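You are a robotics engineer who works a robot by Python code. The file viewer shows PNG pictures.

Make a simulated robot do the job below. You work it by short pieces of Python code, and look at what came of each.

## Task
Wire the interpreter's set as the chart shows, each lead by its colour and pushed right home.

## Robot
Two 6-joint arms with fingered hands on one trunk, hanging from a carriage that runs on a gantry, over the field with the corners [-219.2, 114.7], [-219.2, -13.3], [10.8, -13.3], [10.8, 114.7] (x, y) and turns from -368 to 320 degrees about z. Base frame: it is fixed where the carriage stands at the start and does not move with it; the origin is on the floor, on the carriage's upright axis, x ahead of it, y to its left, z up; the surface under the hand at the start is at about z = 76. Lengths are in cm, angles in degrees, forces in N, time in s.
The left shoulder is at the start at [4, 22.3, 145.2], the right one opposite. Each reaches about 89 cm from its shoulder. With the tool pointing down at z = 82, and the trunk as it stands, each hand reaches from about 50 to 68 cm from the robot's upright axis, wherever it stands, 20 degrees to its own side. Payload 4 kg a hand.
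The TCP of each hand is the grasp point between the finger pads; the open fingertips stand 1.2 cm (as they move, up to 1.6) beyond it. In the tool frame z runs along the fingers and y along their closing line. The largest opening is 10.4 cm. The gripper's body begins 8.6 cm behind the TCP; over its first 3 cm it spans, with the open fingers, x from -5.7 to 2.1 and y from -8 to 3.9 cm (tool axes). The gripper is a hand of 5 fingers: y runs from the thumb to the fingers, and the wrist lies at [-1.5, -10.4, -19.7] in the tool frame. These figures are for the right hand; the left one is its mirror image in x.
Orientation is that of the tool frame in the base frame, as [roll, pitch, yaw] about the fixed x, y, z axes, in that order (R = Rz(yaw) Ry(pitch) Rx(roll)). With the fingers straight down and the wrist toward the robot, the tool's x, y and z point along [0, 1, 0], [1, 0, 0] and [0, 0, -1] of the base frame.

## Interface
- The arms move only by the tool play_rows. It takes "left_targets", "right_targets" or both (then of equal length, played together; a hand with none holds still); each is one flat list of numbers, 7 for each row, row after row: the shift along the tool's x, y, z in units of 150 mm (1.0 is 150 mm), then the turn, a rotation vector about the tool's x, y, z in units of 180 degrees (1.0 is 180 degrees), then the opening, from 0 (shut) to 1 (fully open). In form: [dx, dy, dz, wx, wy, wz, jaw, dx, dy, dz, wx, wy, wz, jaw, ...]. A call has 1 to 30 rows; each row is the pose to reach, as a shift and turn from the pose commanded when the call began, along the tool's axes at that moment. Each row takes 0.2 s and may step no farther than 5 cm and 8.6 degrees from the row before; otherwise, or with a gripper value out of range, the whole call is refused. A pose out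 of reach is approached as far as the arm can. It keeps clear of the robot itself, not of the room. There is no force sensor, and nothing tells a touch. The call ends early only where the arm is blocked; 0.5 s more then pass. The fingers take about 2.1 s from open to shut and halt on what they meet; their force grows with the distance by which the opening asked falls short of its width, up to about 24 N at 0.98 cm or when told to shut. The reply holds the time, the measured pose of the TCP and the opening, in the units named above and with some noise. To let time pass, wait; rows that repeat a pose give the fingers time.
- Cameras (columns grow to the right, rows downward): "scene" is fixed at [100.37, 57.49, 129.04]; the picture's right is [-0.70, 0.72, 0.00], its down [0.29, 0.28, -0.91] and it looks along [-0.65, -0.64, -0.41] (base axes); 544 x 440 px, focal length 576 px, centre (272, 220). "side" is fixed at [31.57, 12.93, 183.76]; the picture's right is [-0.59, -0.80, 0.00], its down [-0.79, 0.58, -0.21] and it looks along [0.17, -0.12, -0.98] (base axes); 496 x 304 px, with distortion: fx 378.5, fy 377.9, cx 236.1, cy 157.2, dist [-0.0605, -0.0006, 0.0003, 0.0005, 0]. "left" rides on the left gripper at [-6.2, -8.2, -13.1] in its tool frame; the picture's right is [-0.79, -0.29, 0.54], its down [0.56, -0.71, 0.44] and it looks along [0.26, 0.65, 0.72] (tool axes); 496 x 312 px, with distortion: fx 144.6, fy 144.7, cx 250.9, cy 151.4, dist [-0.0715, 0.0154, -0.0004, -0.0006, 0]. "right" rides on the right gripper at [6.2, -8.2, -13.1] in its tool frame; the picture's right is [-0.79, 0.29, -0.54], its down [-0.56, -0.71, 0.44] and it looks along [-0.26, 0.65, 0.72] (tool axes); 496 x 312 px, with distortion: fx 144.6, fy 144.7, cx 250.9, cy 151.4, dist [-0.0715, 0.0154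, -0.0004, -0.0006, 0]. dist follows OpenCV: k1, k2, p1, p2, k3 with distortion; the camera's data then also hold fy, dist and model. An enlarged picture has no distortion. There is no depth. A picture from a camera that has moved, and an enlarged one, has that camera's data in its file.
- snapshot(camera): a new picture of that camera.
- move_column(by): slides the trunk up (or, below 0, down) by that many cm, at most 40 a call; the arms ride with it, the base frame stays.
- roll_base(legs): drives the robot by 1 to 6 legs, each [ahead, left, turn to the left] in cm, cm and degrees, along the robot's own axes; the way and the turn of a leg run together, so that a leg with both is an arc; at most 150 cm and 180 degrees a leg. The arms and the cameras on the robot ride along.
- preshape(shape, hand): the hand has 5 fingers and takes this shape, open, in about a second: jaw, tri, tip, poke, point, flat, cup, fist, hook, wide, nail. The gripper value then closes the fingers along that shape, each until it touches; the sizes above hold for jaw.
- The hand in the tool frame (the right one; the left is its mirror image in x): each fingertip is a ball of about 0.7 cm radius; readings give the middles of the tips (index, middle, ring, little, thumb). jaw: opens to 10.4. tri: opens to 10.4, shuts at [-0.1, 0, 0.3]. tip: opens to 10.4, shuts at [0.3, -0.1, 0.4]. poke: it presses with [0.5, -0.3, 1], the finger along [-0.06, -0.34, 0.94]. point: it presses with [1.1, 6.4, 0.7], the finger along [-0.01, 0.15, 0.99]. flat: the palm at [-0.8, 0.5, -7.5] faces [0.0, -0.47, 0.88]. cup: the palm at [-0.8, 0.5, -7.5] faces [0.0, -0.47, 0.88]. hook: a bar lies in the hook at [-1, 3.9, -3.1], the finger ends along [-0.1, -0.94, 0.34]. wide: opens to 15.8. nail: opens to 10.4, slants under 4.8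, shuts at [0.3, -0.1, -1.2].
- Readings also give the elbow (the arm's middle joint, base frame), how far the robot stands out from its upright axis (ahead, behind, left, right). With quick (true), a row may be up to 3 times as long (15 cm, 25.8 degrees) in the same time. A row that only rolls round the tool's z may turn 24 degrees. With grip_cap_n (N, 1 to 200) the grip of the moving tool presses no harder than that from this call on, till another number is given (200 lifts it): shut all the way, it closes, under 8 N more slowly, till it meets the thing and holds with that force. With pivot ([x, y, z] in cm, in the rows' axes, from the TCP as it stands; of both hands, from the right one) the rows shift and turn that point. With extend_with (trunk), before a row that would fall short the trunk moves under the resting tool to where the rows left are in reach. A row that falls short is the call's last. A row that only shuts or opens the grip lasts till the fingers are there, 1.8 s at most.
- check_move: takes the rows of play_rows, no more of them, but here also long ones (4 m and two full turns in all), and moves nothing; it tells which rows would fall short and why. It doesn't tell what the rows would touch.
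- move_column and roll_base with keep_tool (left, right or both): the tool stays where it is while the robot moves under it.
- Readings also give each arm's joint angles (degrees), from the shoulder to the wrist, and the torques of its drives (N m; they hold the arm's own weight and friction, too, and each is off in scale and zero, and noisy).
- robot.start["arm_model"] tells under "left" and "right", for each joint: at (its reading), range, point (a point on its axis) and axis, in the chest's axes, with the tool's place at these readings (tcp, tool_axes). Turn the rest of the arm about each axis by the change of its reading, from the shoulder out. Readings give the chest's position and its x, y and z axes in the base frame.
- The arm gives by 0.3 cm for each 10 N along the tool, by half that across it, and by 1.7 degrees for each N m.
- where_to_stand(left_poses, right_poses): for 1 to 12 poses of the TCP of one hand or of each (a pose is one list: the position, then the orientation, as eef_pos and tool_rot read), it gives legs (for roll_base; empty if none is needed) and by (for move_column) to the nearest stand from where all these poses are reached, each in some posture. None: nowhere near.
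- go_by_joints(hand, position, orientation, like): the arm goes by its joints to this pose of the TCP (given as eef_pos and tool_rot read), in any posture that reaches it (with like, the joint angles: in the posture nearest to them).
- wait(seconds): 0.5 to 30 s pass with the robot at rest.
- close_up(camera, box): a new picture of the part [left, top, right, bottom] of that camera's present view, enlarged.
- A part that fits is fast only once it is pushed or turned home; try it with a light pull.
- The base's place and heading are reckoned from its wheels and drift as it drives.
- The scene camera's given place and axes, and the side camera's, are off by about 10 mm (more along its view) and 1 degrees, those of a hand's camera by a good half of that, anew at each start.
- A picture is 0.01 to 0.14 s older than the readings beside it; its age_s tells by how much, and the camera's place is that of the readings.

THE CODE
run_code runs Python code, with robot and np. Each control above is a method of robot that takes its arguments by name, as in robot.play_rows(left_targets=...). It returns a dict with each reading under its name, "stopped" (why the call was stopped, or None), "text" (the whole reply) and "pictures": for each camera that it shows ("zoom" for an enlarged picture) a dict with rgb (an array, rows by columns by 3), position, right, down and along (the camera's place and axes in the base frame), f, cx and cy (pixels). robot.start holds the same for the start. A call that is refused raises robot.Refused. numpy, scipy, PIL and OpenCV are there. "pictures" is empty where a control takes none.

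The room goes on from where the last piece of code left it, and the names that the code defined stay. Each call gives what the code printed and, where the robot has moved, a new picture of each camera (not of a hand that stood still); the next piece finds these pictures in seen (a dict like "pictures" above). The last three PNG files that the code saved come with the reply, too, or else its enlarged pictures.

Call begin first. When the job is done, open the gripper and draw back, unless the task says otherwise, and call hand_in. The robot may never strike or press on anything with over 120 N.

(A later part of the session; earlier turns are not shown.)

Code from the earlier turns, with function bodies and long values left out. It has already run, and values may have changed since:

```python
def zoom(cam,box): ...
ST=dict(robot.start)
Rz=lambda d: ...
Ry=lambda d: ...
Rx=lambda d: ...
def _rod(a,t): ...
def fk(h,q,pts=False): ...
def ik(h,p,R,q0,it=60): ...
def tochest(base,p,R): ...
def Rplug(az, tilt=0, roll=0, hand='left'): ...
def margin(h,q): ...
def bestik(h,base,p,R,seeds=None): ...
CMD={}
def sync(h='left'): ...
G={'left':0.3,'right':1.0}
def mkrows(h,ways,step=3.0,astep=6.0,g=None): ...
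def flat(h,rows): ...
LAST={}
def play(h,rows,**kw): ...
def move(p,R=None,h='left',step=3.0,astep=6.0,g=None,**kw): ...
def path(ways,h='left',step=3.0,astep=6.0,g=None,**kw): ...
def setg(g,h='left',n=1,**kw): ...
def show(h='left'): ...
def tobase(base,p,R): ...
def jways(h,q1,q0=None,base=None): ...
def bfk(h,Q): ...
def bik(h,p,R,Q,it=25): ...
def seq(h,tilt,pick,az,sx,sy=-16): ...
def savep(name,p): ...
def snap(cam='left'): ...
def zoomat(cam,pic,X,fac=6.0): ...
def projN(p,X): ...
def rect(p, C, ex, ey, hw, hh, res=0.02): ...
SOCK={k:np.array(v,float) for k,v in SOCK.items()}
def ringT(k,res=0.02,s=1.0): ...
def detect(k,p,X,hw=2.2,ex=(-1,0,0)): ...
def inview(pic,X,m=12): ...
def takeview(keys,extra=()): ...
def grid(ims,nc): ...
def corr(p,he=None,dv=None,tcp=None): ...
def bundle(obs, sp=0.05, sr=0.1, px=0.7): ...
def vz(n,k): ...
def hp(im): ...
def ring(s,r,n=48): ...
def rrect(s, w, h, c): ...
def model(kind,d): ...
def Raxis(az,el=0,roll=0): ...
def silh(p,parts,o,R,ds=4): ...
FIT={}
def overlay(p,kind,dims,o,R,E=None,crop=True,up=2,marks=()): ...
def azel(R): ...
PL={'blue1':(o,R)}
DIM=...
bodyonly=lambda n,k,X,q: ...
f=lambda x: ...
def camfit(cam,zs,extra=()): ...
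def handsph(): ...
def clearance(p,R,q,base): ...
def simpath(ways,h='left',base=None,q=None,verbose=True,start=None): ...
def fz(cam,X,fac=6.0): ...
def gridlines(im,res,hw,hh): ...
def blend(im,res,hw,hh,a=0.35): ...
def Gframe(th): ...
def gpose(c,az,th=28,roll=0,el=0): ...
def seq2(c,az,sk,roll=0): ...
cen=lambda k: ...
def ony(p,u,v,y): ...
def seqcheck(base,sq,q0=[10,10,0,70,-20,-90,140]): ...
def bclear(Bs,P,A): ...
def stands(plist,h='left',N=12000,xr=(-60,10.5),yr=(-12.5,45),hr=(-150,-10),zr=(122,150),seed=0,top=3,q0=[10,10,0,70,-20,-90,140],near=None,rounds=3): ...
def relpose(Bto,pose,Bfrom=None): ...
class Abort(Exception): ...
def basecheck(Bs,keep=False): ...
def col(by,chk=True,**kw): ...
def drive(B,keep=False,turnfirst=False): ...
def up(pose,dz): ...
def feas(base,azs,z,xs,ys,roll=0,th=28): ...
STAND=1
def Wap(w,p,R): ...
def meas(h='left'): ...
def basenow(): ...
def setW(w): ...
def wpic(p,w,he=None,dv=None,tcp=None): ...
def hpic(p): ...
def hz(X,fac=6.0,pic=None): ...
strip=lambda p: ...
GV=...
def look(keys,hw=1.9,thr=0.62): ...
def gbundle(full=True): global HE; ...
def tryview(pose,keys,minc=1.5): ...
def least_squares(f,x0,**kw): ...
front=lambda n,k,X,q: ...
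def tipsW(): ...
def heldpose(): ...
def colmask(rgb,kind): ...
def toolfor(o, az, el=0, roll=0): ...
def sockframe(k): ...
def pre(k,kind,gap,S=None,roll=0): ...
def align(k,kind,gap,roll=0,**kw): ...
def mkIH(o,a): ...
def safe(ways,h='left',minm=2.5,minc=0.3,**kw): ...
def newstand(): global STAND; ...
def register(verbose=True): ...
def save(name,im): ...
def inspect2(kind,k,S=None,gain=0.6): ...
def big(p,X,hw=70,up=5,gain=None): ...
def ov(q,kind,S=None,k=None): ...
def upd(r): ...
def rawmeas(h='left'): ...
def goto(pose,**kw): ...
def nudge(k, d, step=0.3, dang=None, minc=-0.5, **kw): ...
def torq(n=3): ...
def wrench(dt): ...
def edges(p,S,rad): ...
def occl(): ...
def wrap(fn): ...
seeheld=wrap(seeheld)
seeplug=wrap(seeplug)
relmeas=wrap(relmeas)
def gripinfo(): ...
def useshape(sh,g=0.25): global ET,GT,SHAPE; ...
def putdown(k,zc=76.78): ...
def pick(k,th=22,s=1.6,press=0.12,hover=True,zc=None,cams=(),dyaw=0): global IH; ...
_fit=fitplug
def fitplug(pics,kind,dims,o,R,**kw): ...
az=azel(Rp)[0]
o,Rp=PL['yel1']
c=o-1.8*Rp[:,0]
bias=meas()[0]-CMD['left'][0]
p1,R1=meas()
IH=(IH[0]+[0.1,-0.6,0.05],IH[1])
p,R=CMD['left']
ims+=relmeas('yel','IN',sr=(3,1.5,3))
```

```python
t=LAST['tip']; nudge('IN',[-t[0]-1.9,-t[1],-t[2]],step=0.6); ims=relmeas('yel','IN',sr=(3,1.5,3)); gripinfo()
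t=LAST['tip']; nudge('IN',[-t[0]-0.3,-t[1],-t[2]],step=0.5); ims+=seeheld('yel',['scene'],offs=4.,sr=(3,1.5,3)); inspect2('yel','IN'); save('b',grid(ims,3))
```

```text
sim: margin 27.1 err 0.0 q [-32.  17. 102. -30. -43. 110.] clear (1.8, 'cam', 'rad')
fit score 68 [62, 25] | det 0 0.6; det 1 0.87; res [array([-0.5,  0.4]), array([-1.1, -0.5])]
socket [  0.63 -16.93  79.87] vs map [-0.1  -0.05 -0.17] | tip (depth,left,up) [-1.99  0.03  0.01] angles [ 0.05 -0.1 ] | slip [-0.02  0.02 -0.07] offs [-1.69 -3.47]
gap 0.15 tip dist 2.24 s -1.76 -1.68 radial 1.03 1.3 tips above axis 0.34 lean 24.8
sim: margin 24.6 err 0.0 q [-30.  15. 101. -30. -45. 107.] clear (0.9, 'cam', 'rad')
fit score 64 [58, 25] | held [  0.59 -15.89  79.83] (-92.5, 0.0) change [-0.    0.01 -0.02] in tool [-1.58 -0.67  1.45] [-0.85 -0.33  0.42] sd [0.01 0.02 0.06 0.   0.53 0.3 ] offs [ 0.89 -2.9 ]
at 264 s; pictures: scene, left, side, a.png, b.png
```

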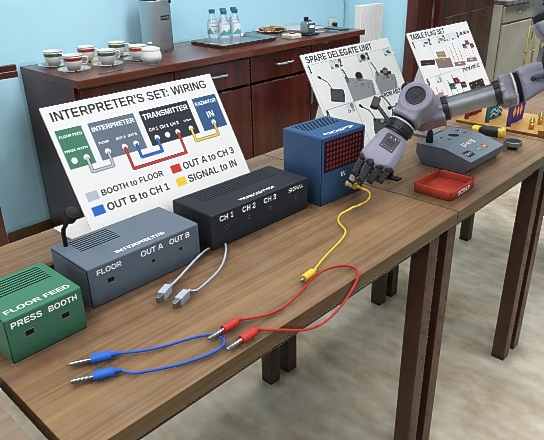

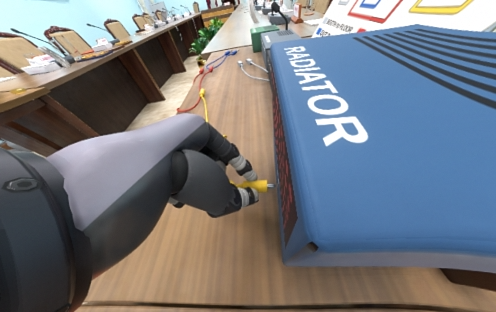

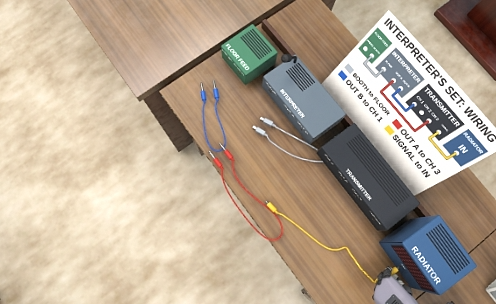

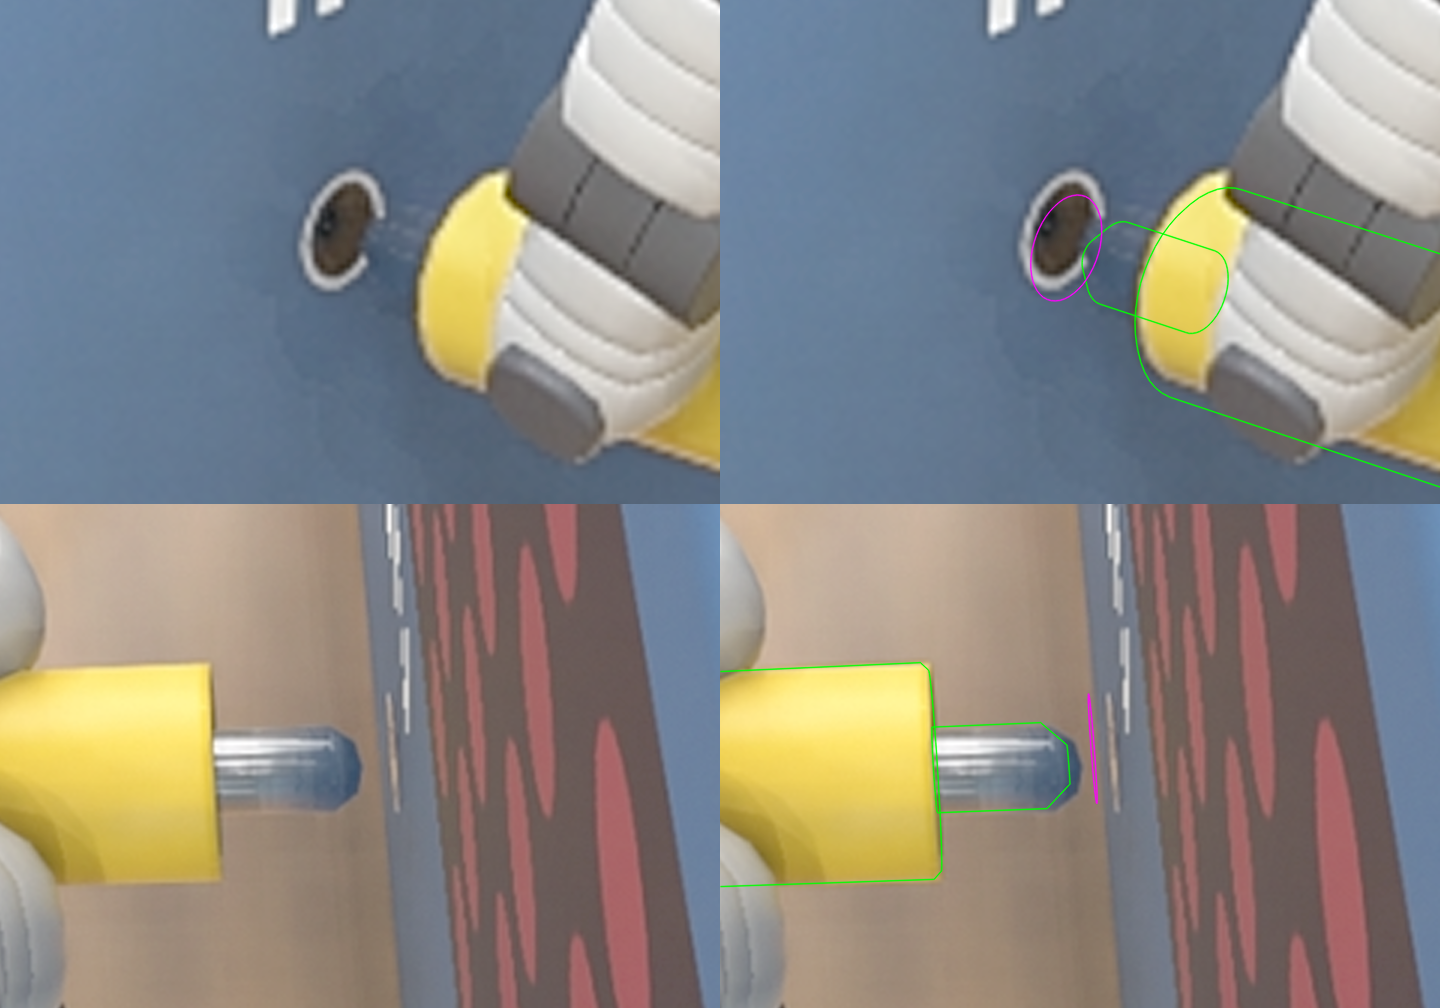

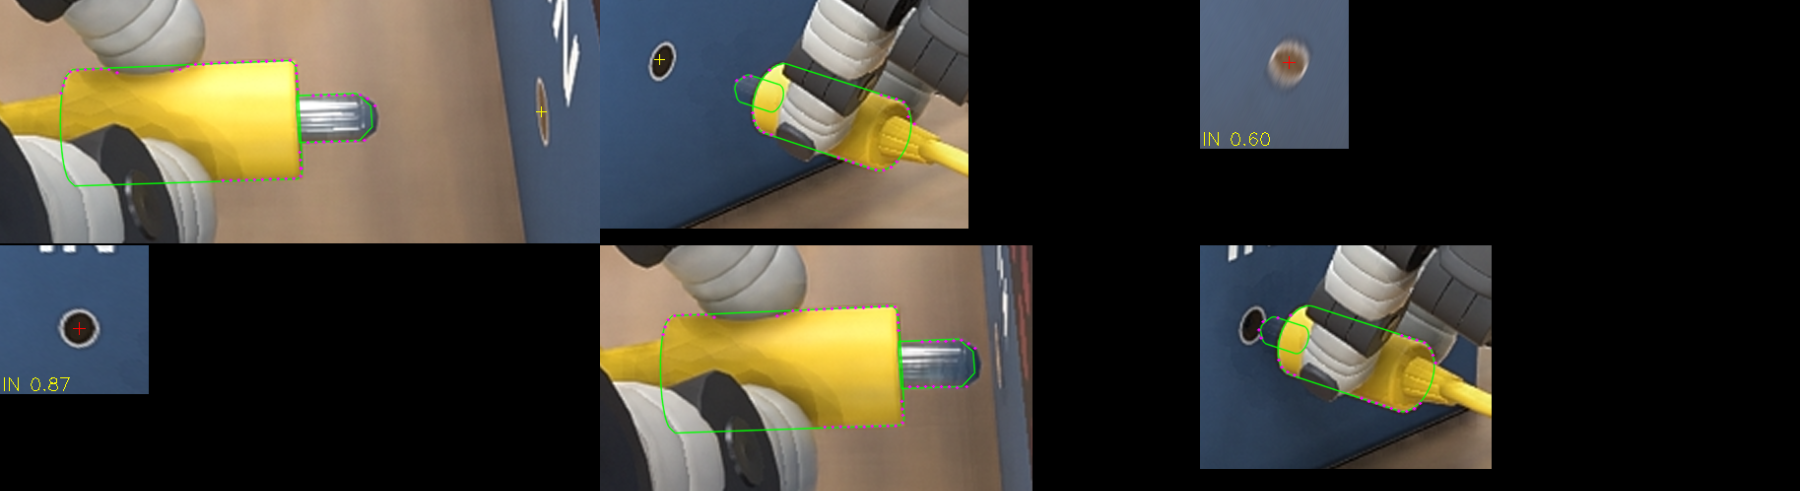

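```python
DIM['yel']=('round',[2.8,0.7,0.95,0.275])
nudge('IN',[0,0.08,0.01]); T0=np.array(ST['left_joint torques']); nudge('IN',[0.9,0,0],step=0.2); snap(); show(); print(ST['left_fingertips'],wrench(np.array(ST['left_joint torques'])-T0)[0])
inspect2('yel','IN')
```

```text
sim: margin 24.7 err 0.0 q [-30.  15. 101. -30. -45. 107.] clear (0.9, 'cam', 'rad')
sim: margin 23.4 err 0.01 q [-29.  13. 101. -30. -45. 106.] clear (0.7, 'cam', 'rad')
left pos [  0.86 -14.34  80.39] rpy [179.9, 26.2, 107.0] dcmd [ 0.08  0.12 -0.09] gap 0.09 q [-28.5, 13.4, 0.0, 100.6, -30.3, -45.1, 106.4] chest [-51.88 -10.84 -54.31 136.8 ]
[[-0.57, 0.8, 0.47], [1.08, -0.2, -5.85], [2.71, -0.44, -6.53], [4.28, -0.69, -6.99], [0.14, -1.22, 0.23]] [-3.18 -9.21 -4.07]
at 266 s; pictures: scene, left, side, a.png
```

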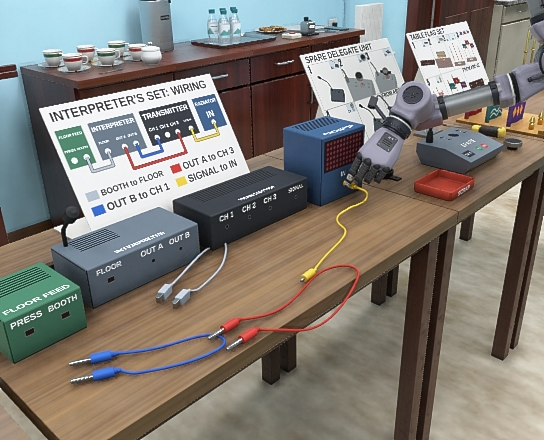

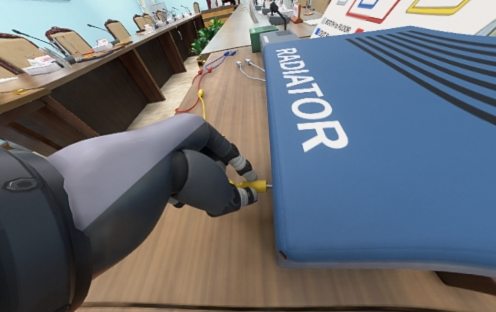

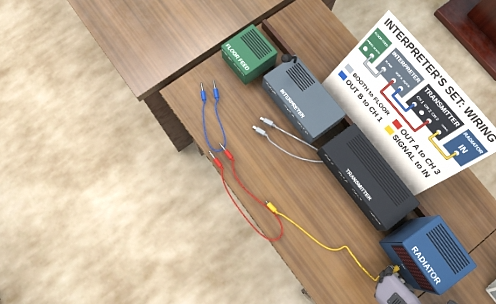

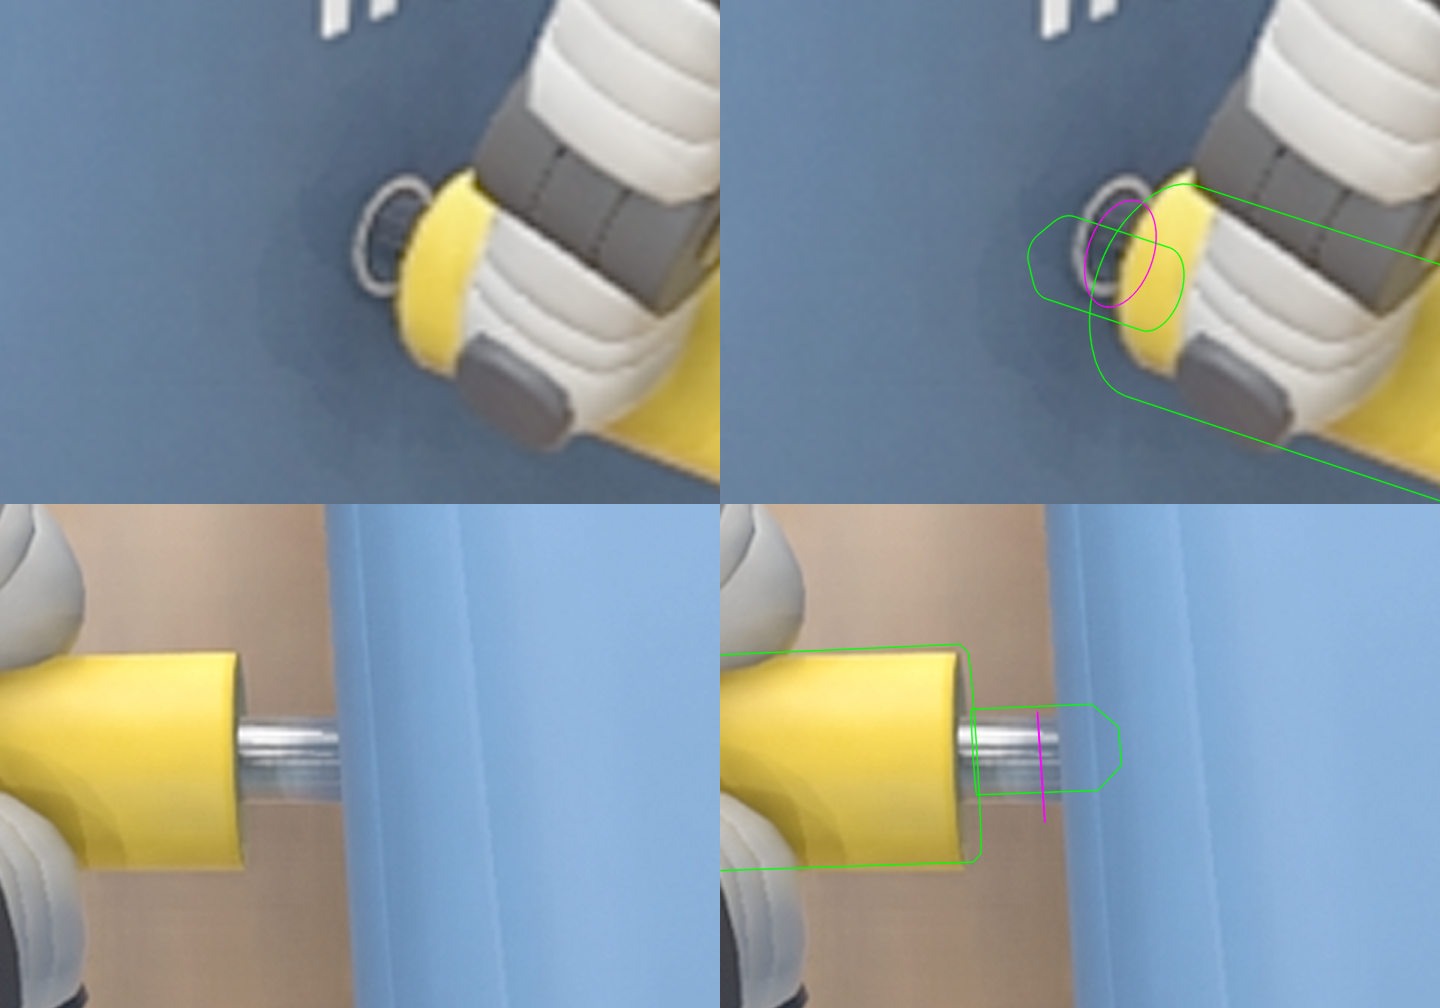

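```python
ims=seeheld('yel',['scene'],offs=3.,sr=(3,6,4),keep=bodyonly); gripinfo(); o,R=heldpose(); print(sockframe('IN').T@(o-LAST['S']),ST['clock']); save('a',grid(ims,2)); savep('b',LAST['pics'][1])
```

```text
fit score 46 [39, 22] | held [  0.8  -16.37  79.75] (-94.3, 1.0) change [-0.14 -0.02 -0.05] in tool [-1.44 -0.64  1.43] [-0.84 -0.36  0.4 ] sd [0.01 0.03 0.08 0.   0.98 0.45] offs [ 2.84 -5.33]
gap 0.09 tip dist 2.15 s -1.64 -1.6 radial 1.04 1.31 tips above axis 0.46 lean 23.4
[-0.57  0.14 -0.13] 266.3
at 266 s; pictures: a.png, b.png
```

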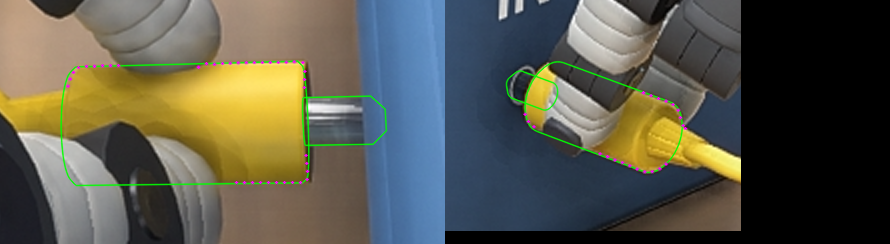

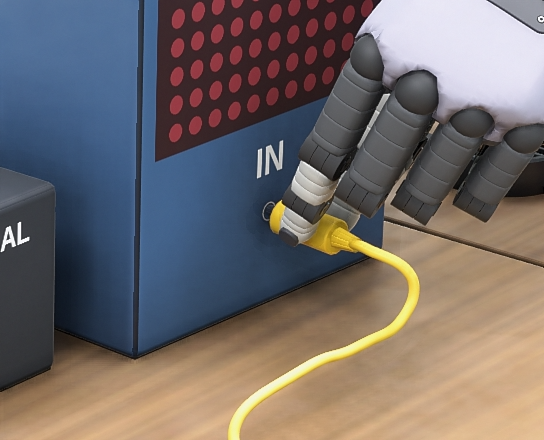

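```python
p,R=CMD['left']; F=sockframe('IN')
play('left',[(p+F@np.array([0,0,0.06]),R,0.0)]*2+[(p+F@np.array([0.15*i,0,0.06]),R,0.0) for i in (1,2,3,4)],grip_cap_n=18); snap(); show(); print(ST['left_fingertips'],wrench(np.array(ST['left_joint torques'])-T0)[0])
inspect2('yel','IN')
```

```text
left pos [  0.9  -14.57  80.61] rpy [179.8, 26.0, 106.9] dcmd [0.16 0.48 0.06] gap 0.11 q [-27.7, 12.8, 0.0, 100.6, -30.3, -45.8, 105.4] chest [-51.89 -10.76 -54.31 136.74]
[[-0.57, 0.8, 0.47], [1.08, -0.2, -5.85], [2.71, -0.44, -6.53], [4.28, -0.69, -6.99], [0.32, -1.01, 0.26]] [ -3.55 -13.05  -4.75]
at 268 s; pictures: scene, left, side, a.png
```

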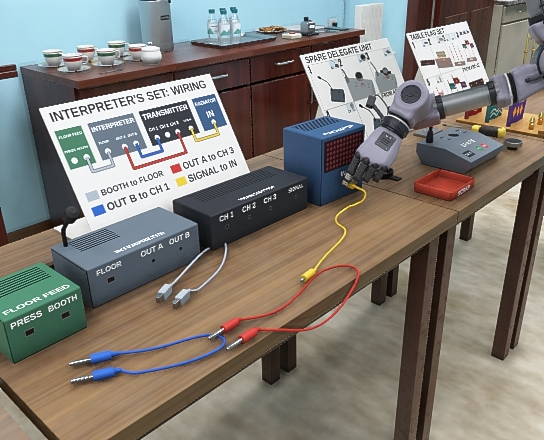

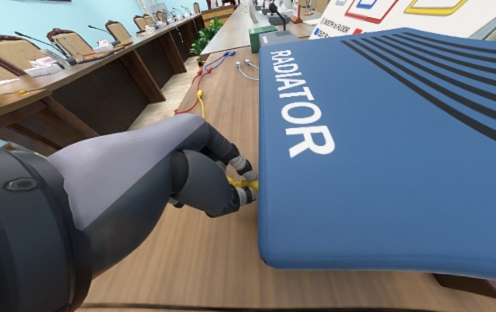

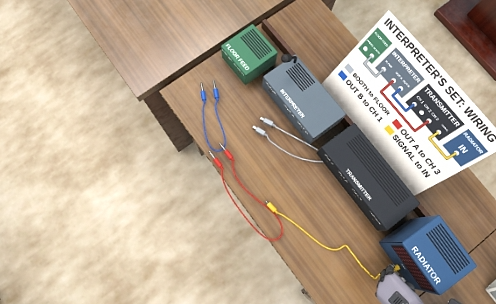

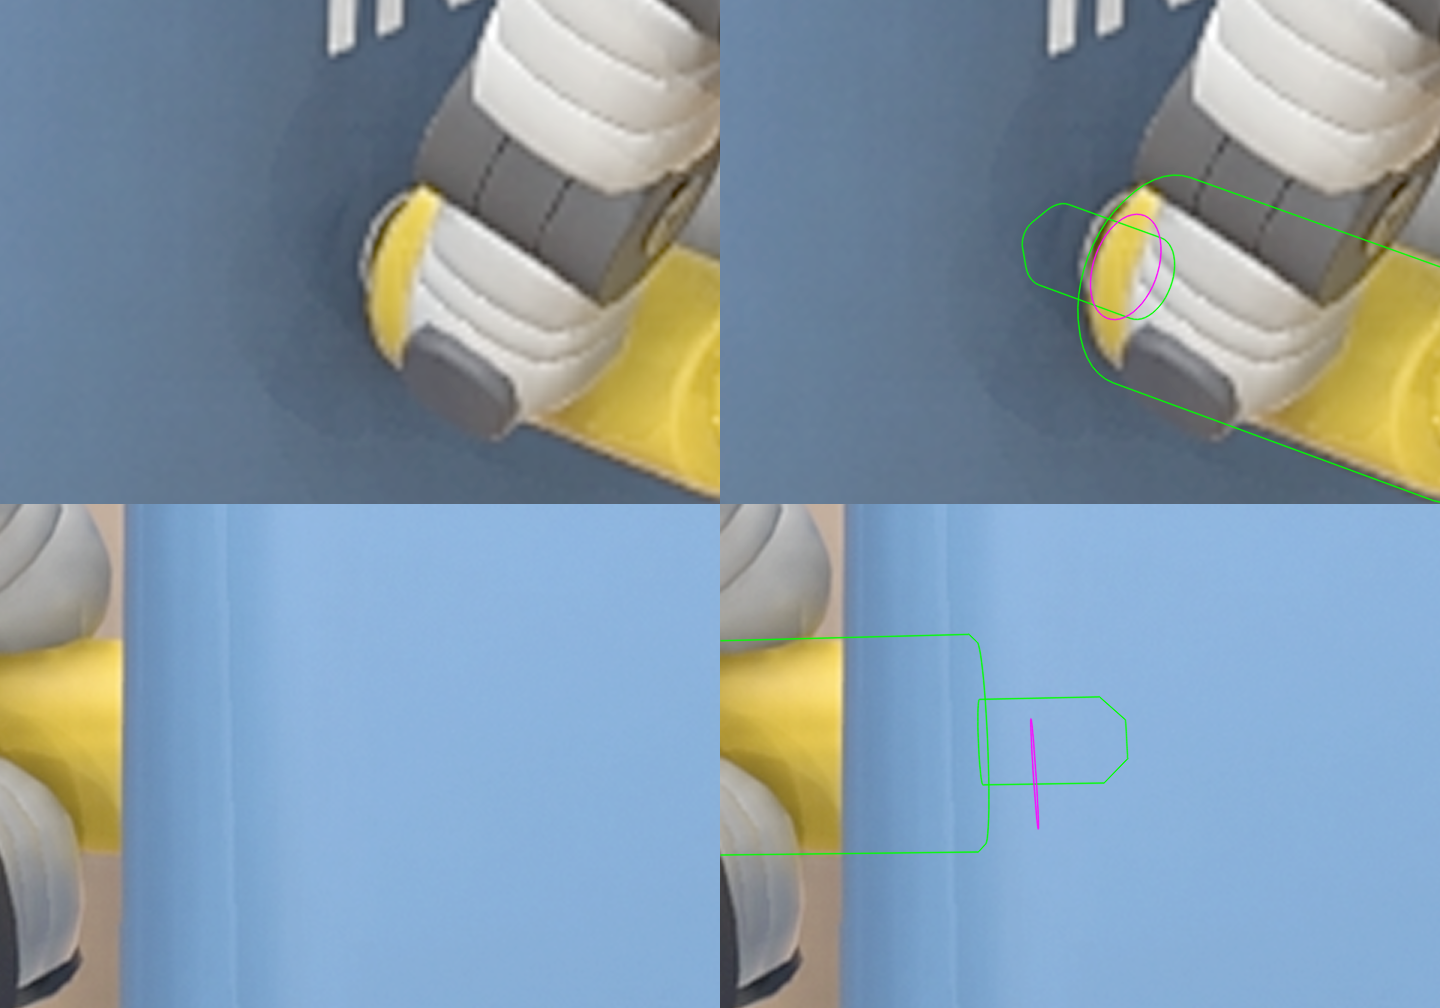

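```python
def push(k,d,lat=0,upz=0,step=0.15,**kw):
    p,R=CMD['left']; F=sockframe(k); n=int(np.ceil(abs(d)/step-1e-6)) or 1
    play('left',[(p+F@np.array([d,lat,upz])*i/n,R,G['left']) for i in range(1,n+1)],**kw); snap(); p1,R1=meas()
    print('lag (depth,left,up)',F.T@(p1-CMD['left'][0]),'tcp',p1,'tips',ST['left_fingertips'][0],ST['left_fingertips'][4],'F',wrench(np.array(ST['left_joint torques'])-T0)[0])
push('IN',0.3,0,-0.08); inspect2('yel','IN'); savep('b',zoom('scene',[280,110,380,210]))
```

```text
lag (depth,left,up) [-0.71  0.17  0.03] tcp [  0.94 -14.65  80.49] tips [-0.65, 0.85, 0.5] [0.32, -1.01, 0.26] F [ -5.27 -17.66  -5.48]
at 269 s; pictures: scene, side, a.png, b.png
```

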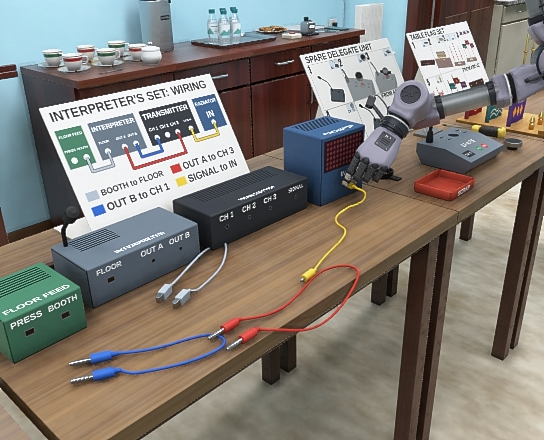

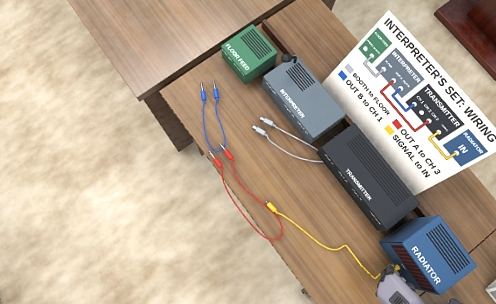

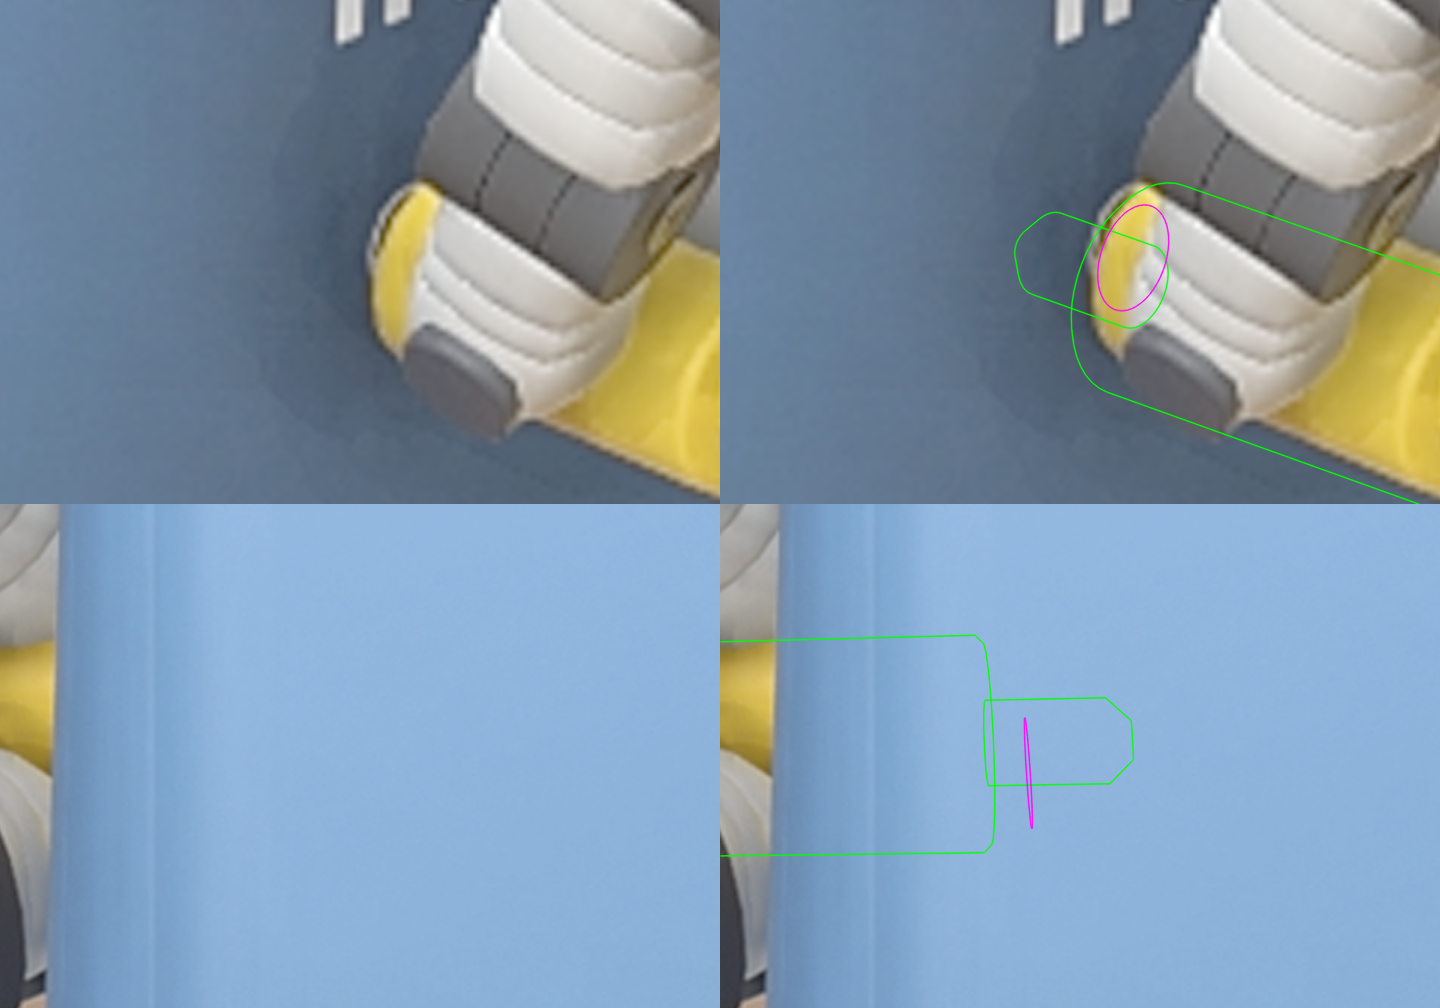

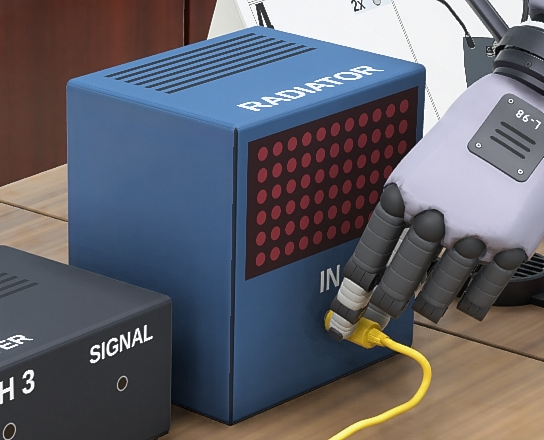

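```python
push('IN',-0.6,0.05,0,step=0.2); setg(0.24,n=2,grip_cap_n=200); snap()
nudge('IN',[-3.0,0,2.0],step=1.0); snap()
S=SOCK['IN']; F=sockframe('IN'); PL['yel1']=(S-F[:,0]*0.25,F)
ims=seeplug('yel1',['scene'],offs=4.,keep=bodyonly); save('a',grid(ims,2))
a=big(fz('scene',S),S-F[:,0],90,4,0.7); b=big(hz(S),S-F[:,0],150,2.4,0.8); save('b',np.hstack([a['rgb'],b['rgb']]))
```

```text
lag (depth,left,up) [-0.2  -0.03 -0.09] tcp [  0.79 -14.56  80.37] tips [-0.56, 0.74, 0.51] [0.21, -1.08, 0.34] F [-1.49 -9.41 -4.41]
sim: margin 25.5 err 0.0 q [-34.  18. 106. -28. -46. 109.] clear (1.8, 'cam', 'rad')
fit score 100 [68, 43] | yel1 [  0.65 -16.61  79.9 ] (-97.1, 2.1) moved [-0.09  0.02 -0.14]
Traceback (most recent call last):
  File "code91", line 6, in <module>
    a=big(fz('scene',S),S-F[:,0],90,4,0.7); b=big(hz(S),S-F[:,0],150,2.4,0.8); save('b',np.hstack([a['rgb'],b['rgb']]))
                                                                                        ~~~~~~~~~^^^^^^^^^^^^^^^^^^^^^
ValueError: all the input array dimensions except for the concatenation axis must match exactly, but along dimension 0, the array at index 0 has size 503 and the array at index 1 has size 504
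at 272 s; pictures: scene, left, side, a.png
```

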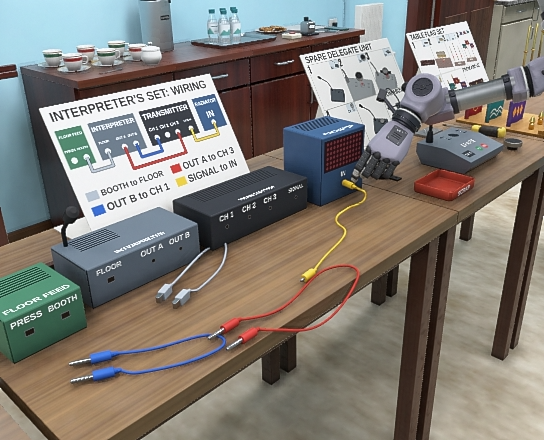

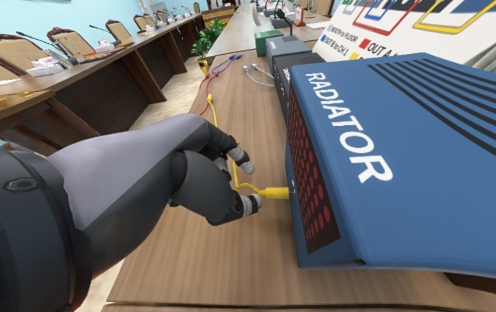

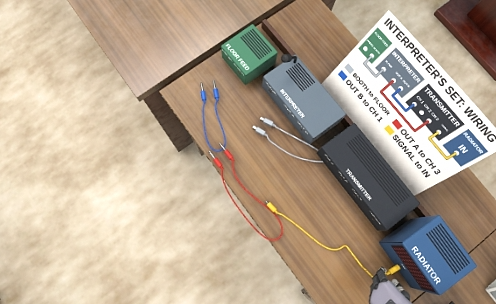

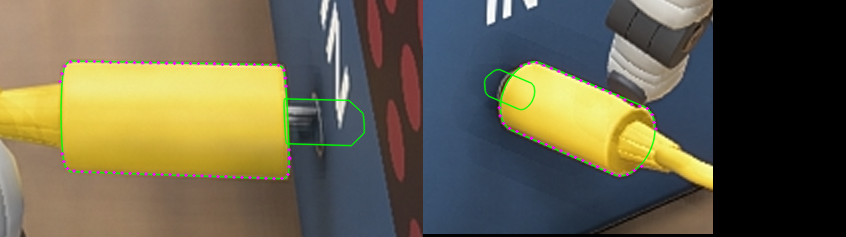

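```python
def plugview(k,name='b'):
    S=SOCK[k]; F=sockframe(k); a=big(fz('scene',S),S-F[:,0],90,4,0.7); b=big(hz(S),S-F[:,0],150,2.4,0.8); save(name,grid([a['rgb'],b['rgb']],2))
o,Rp=PL['yel1']; c=o-1.8*Rp[:,0]; bias=meas()[0]-CMD['left'][0]; print(bias)
setg(0.22,n=1)
safe([gpose(c-bias+[0,0.7,1.3],-92.7+6,32,4),gpose(c-bias+[0,0,-0.05],-92.7+6,32,4)],step=0.6,minc=0); snap(); p1,R1=meas(); IH=(R1.T@(o-p1),R1.T@Rp)
ims=seeheld('yel',['scene'],offs=4.,keep=bodyonly); gripinfo(); save('a',grid(ims,2)); plugview('IN')
```

```text
[-0.03 -0.15 -0.02]
sim: margin 26.3 err 0.0 q [-31.  16.  99. -28. -37. 113.] clear (1.2, 'cam', 'rad')
fit score 62 [63, 11] | held [  0.77 -16.62  79.93] (-96.2, 0.7) change [0.   0.12 0.03] in tool [-1.76 -0.67  1.25] [-0.78 -0.38  0.5 ] sd [0.01 0.03 0.06 0.   1.14 0.62] offs [ 0.97 -0.46]
gap 2.04 tip dist 3.73 s -2.13 -1.36 radial 1.68 1.98 tips above axis -0.0 lean 30.0
at 275 s; pictures: scene, left, side, a.png, b.png
```

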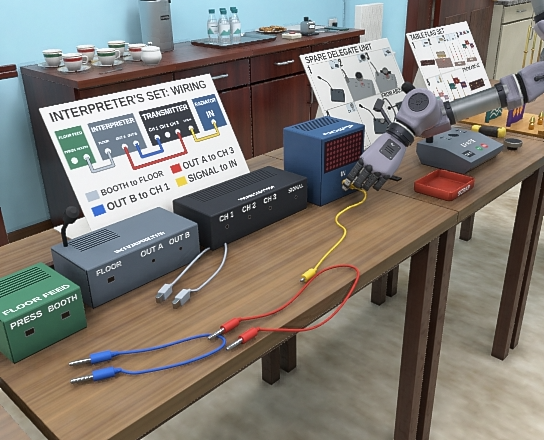

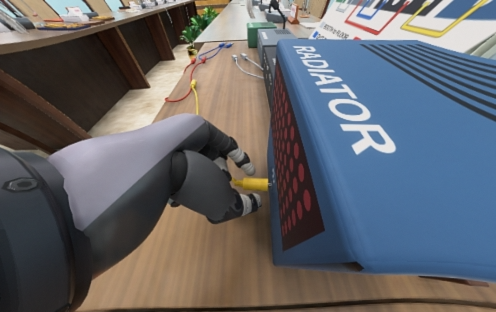

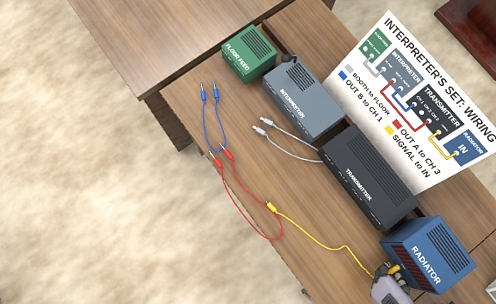

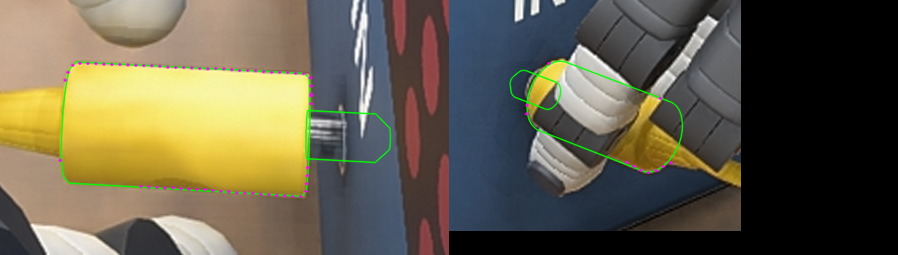

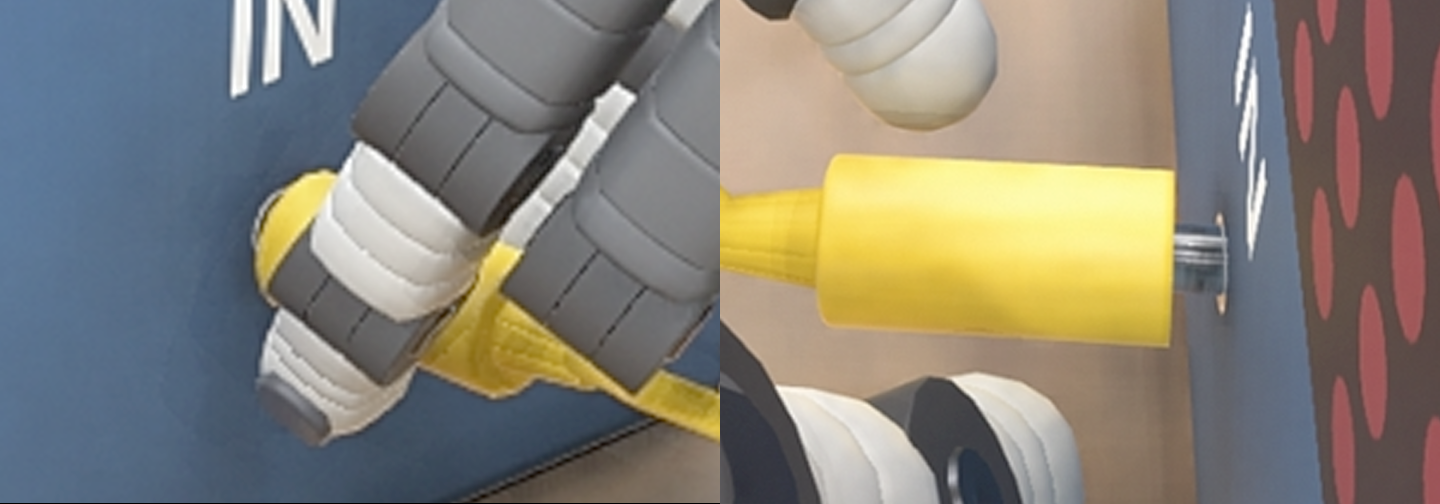

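```python
push('IN',0,0.15,-0.03); setg(0.0,n=4,grip_cap_n=7); ims=seeheld('yel',['scene'],offs=4.,keep=bodyonly,sr=(3,3,5)); gripinfo()
setg(0.0,n=4,grip_cap_n=14); ims+=seeheld('yel',['scene'],offs=4.,keep=bodyonly,sr=(3,3,5)); gripinfo(); T0=np.array(ST['left_joint torques']); print(sockframe('IN').T@(meas()[0]-CMD['left'][0]))
save('a',grid(ims,4)); plugview('IN')
```

```text
lag (depth,left,up) [ 0.13 -0.06  0.  ] tcp [  0.9  -14.32  79.9 ] tips [-0.68, 1.68, 0.45] [-0.02, -1.99, 0.26] F [ 2.15 -1.25 -2.63]
fit score 56 [53, 13] | held [  0.63 -16.57  79.92] (-96.4, 2.3) change [-0.03 -0.15  0.11] in tool [-1.74 -0.81  1.12] [-0.79 -0.38  0.48] sd [0.01 0.03 0.06 0.   0.65 0.4 ] offs [-1.47 -1.31]
gap 0.72 tip dist 2.48 s -1.89 -1.62 radial 1.2 1.27 tips above axis -0.09 lean 28.6
fit score 56 [50, 15] | held [  0.62 -16.56  79.96] (-96.5, 1.9) change [-0.01 -0.02  0.03] in tool [-1.74 -0.82  1.08] [-0.79 -0.38  0.48] sd [0.01 0.03 0.06 0.   0.63 0.39] offs [-1.88 -0.66]
gap 0.7 tip dist 2.36 s -1.81 -1.6 radial 1.09 1.26 tips above axis -0.08 lean 28.9
[ 0.17 -0.1   0.  ]
at 278 s; pictures: scene, left, side, a.png, b.png
```

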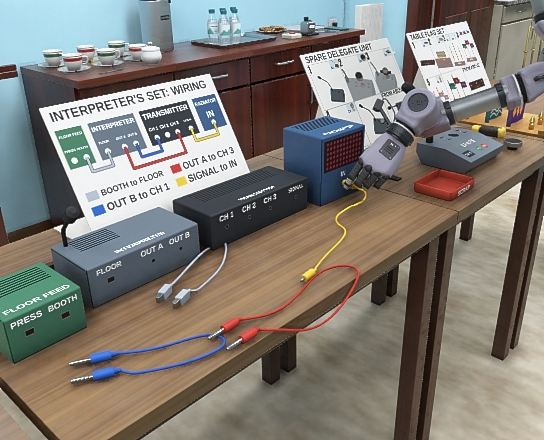

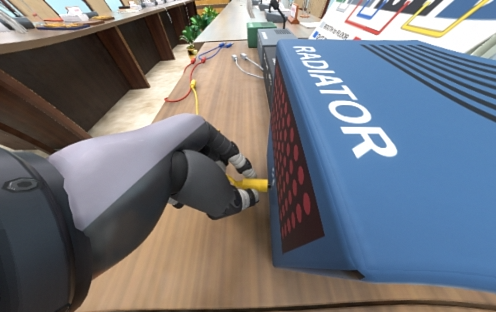

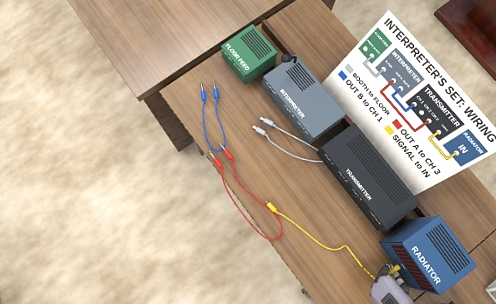

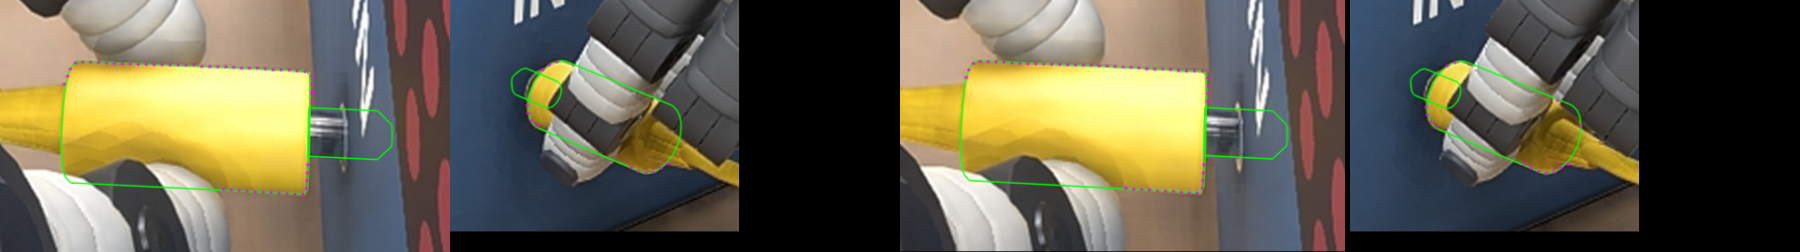

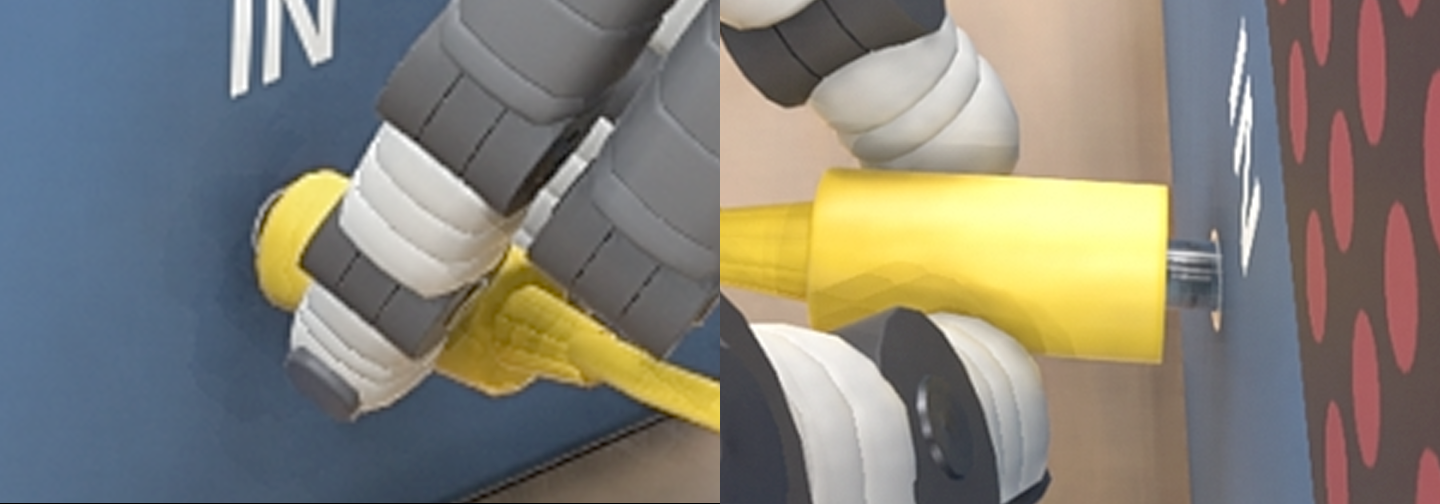

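```python
ims=[]
for i in range(3):
    push('IN',0,-0.15,0.02); ims+=seeheld('yel',[],keep=bodyonly,sr=(3,2,5))
    if azel(heldpose()[1])[0]>-93.5: break
save('a',grid(ims,4)); plugview('IN')
```

```text
lag (depth,left,up) [ 0.22  0.16 -0.07] tcp [  0.96 -14.41  79.85] tips [-0.57, 0.95, 0.49] [0.04, -1.36, 0.25] F [-1.27 -3.69 -3.55]
fit score 42 [51] | held [  0.77 -16.62  79.9 ] (-95.9, 2.2) change [ 0.01  0.03 -0.  ] in tool [-1.76 -0.8   1.09] [-0.79 -0.37  0.48] sd [0.01 0.04 0.07 0.   1.38 0.75] offs []
lag (depth,left,up) [ 0.14  0.19 -0.05] tcp [  0.85 -14.32  79.89] tips [-0.53, 1.03, 0.57] [0.15, -1.35, 0.33] F [-3.74 -2.91 -0.93]
fit score 41 [52] | held [  0.74 -16.52  79.93] (-94.2, 2.3) change [-0.02  0.09 -0.01] in tool [-1.77 -0.71  1.1 ] [-0.81 -0.35  0.48] sd [0.01 0.04 0.07 0.   1.42 0.77] offs []
lag (depth,left,up) [0.17 0.21 0.15] tcp [  0.71 -14.35  80.1 ] tips [-0.53, 1.03, 0.57] [-0.06, -1.28, 0.42] F [-4.02 -3.24 -1.79]
fit score 44 [51] | held [  0.71 -16.6   80.11] (-91.9, 1.5) change [ 0.04  0.1  -0.04] in tool [-1.81 -0.62  1.17] [-0.81 -0.31  0.5 ] sd [0.01 0.04 0.07 0.   1.46 0.8 ] offs []
at 280 s; pictures: scene, left, side, a.png, b.png
```

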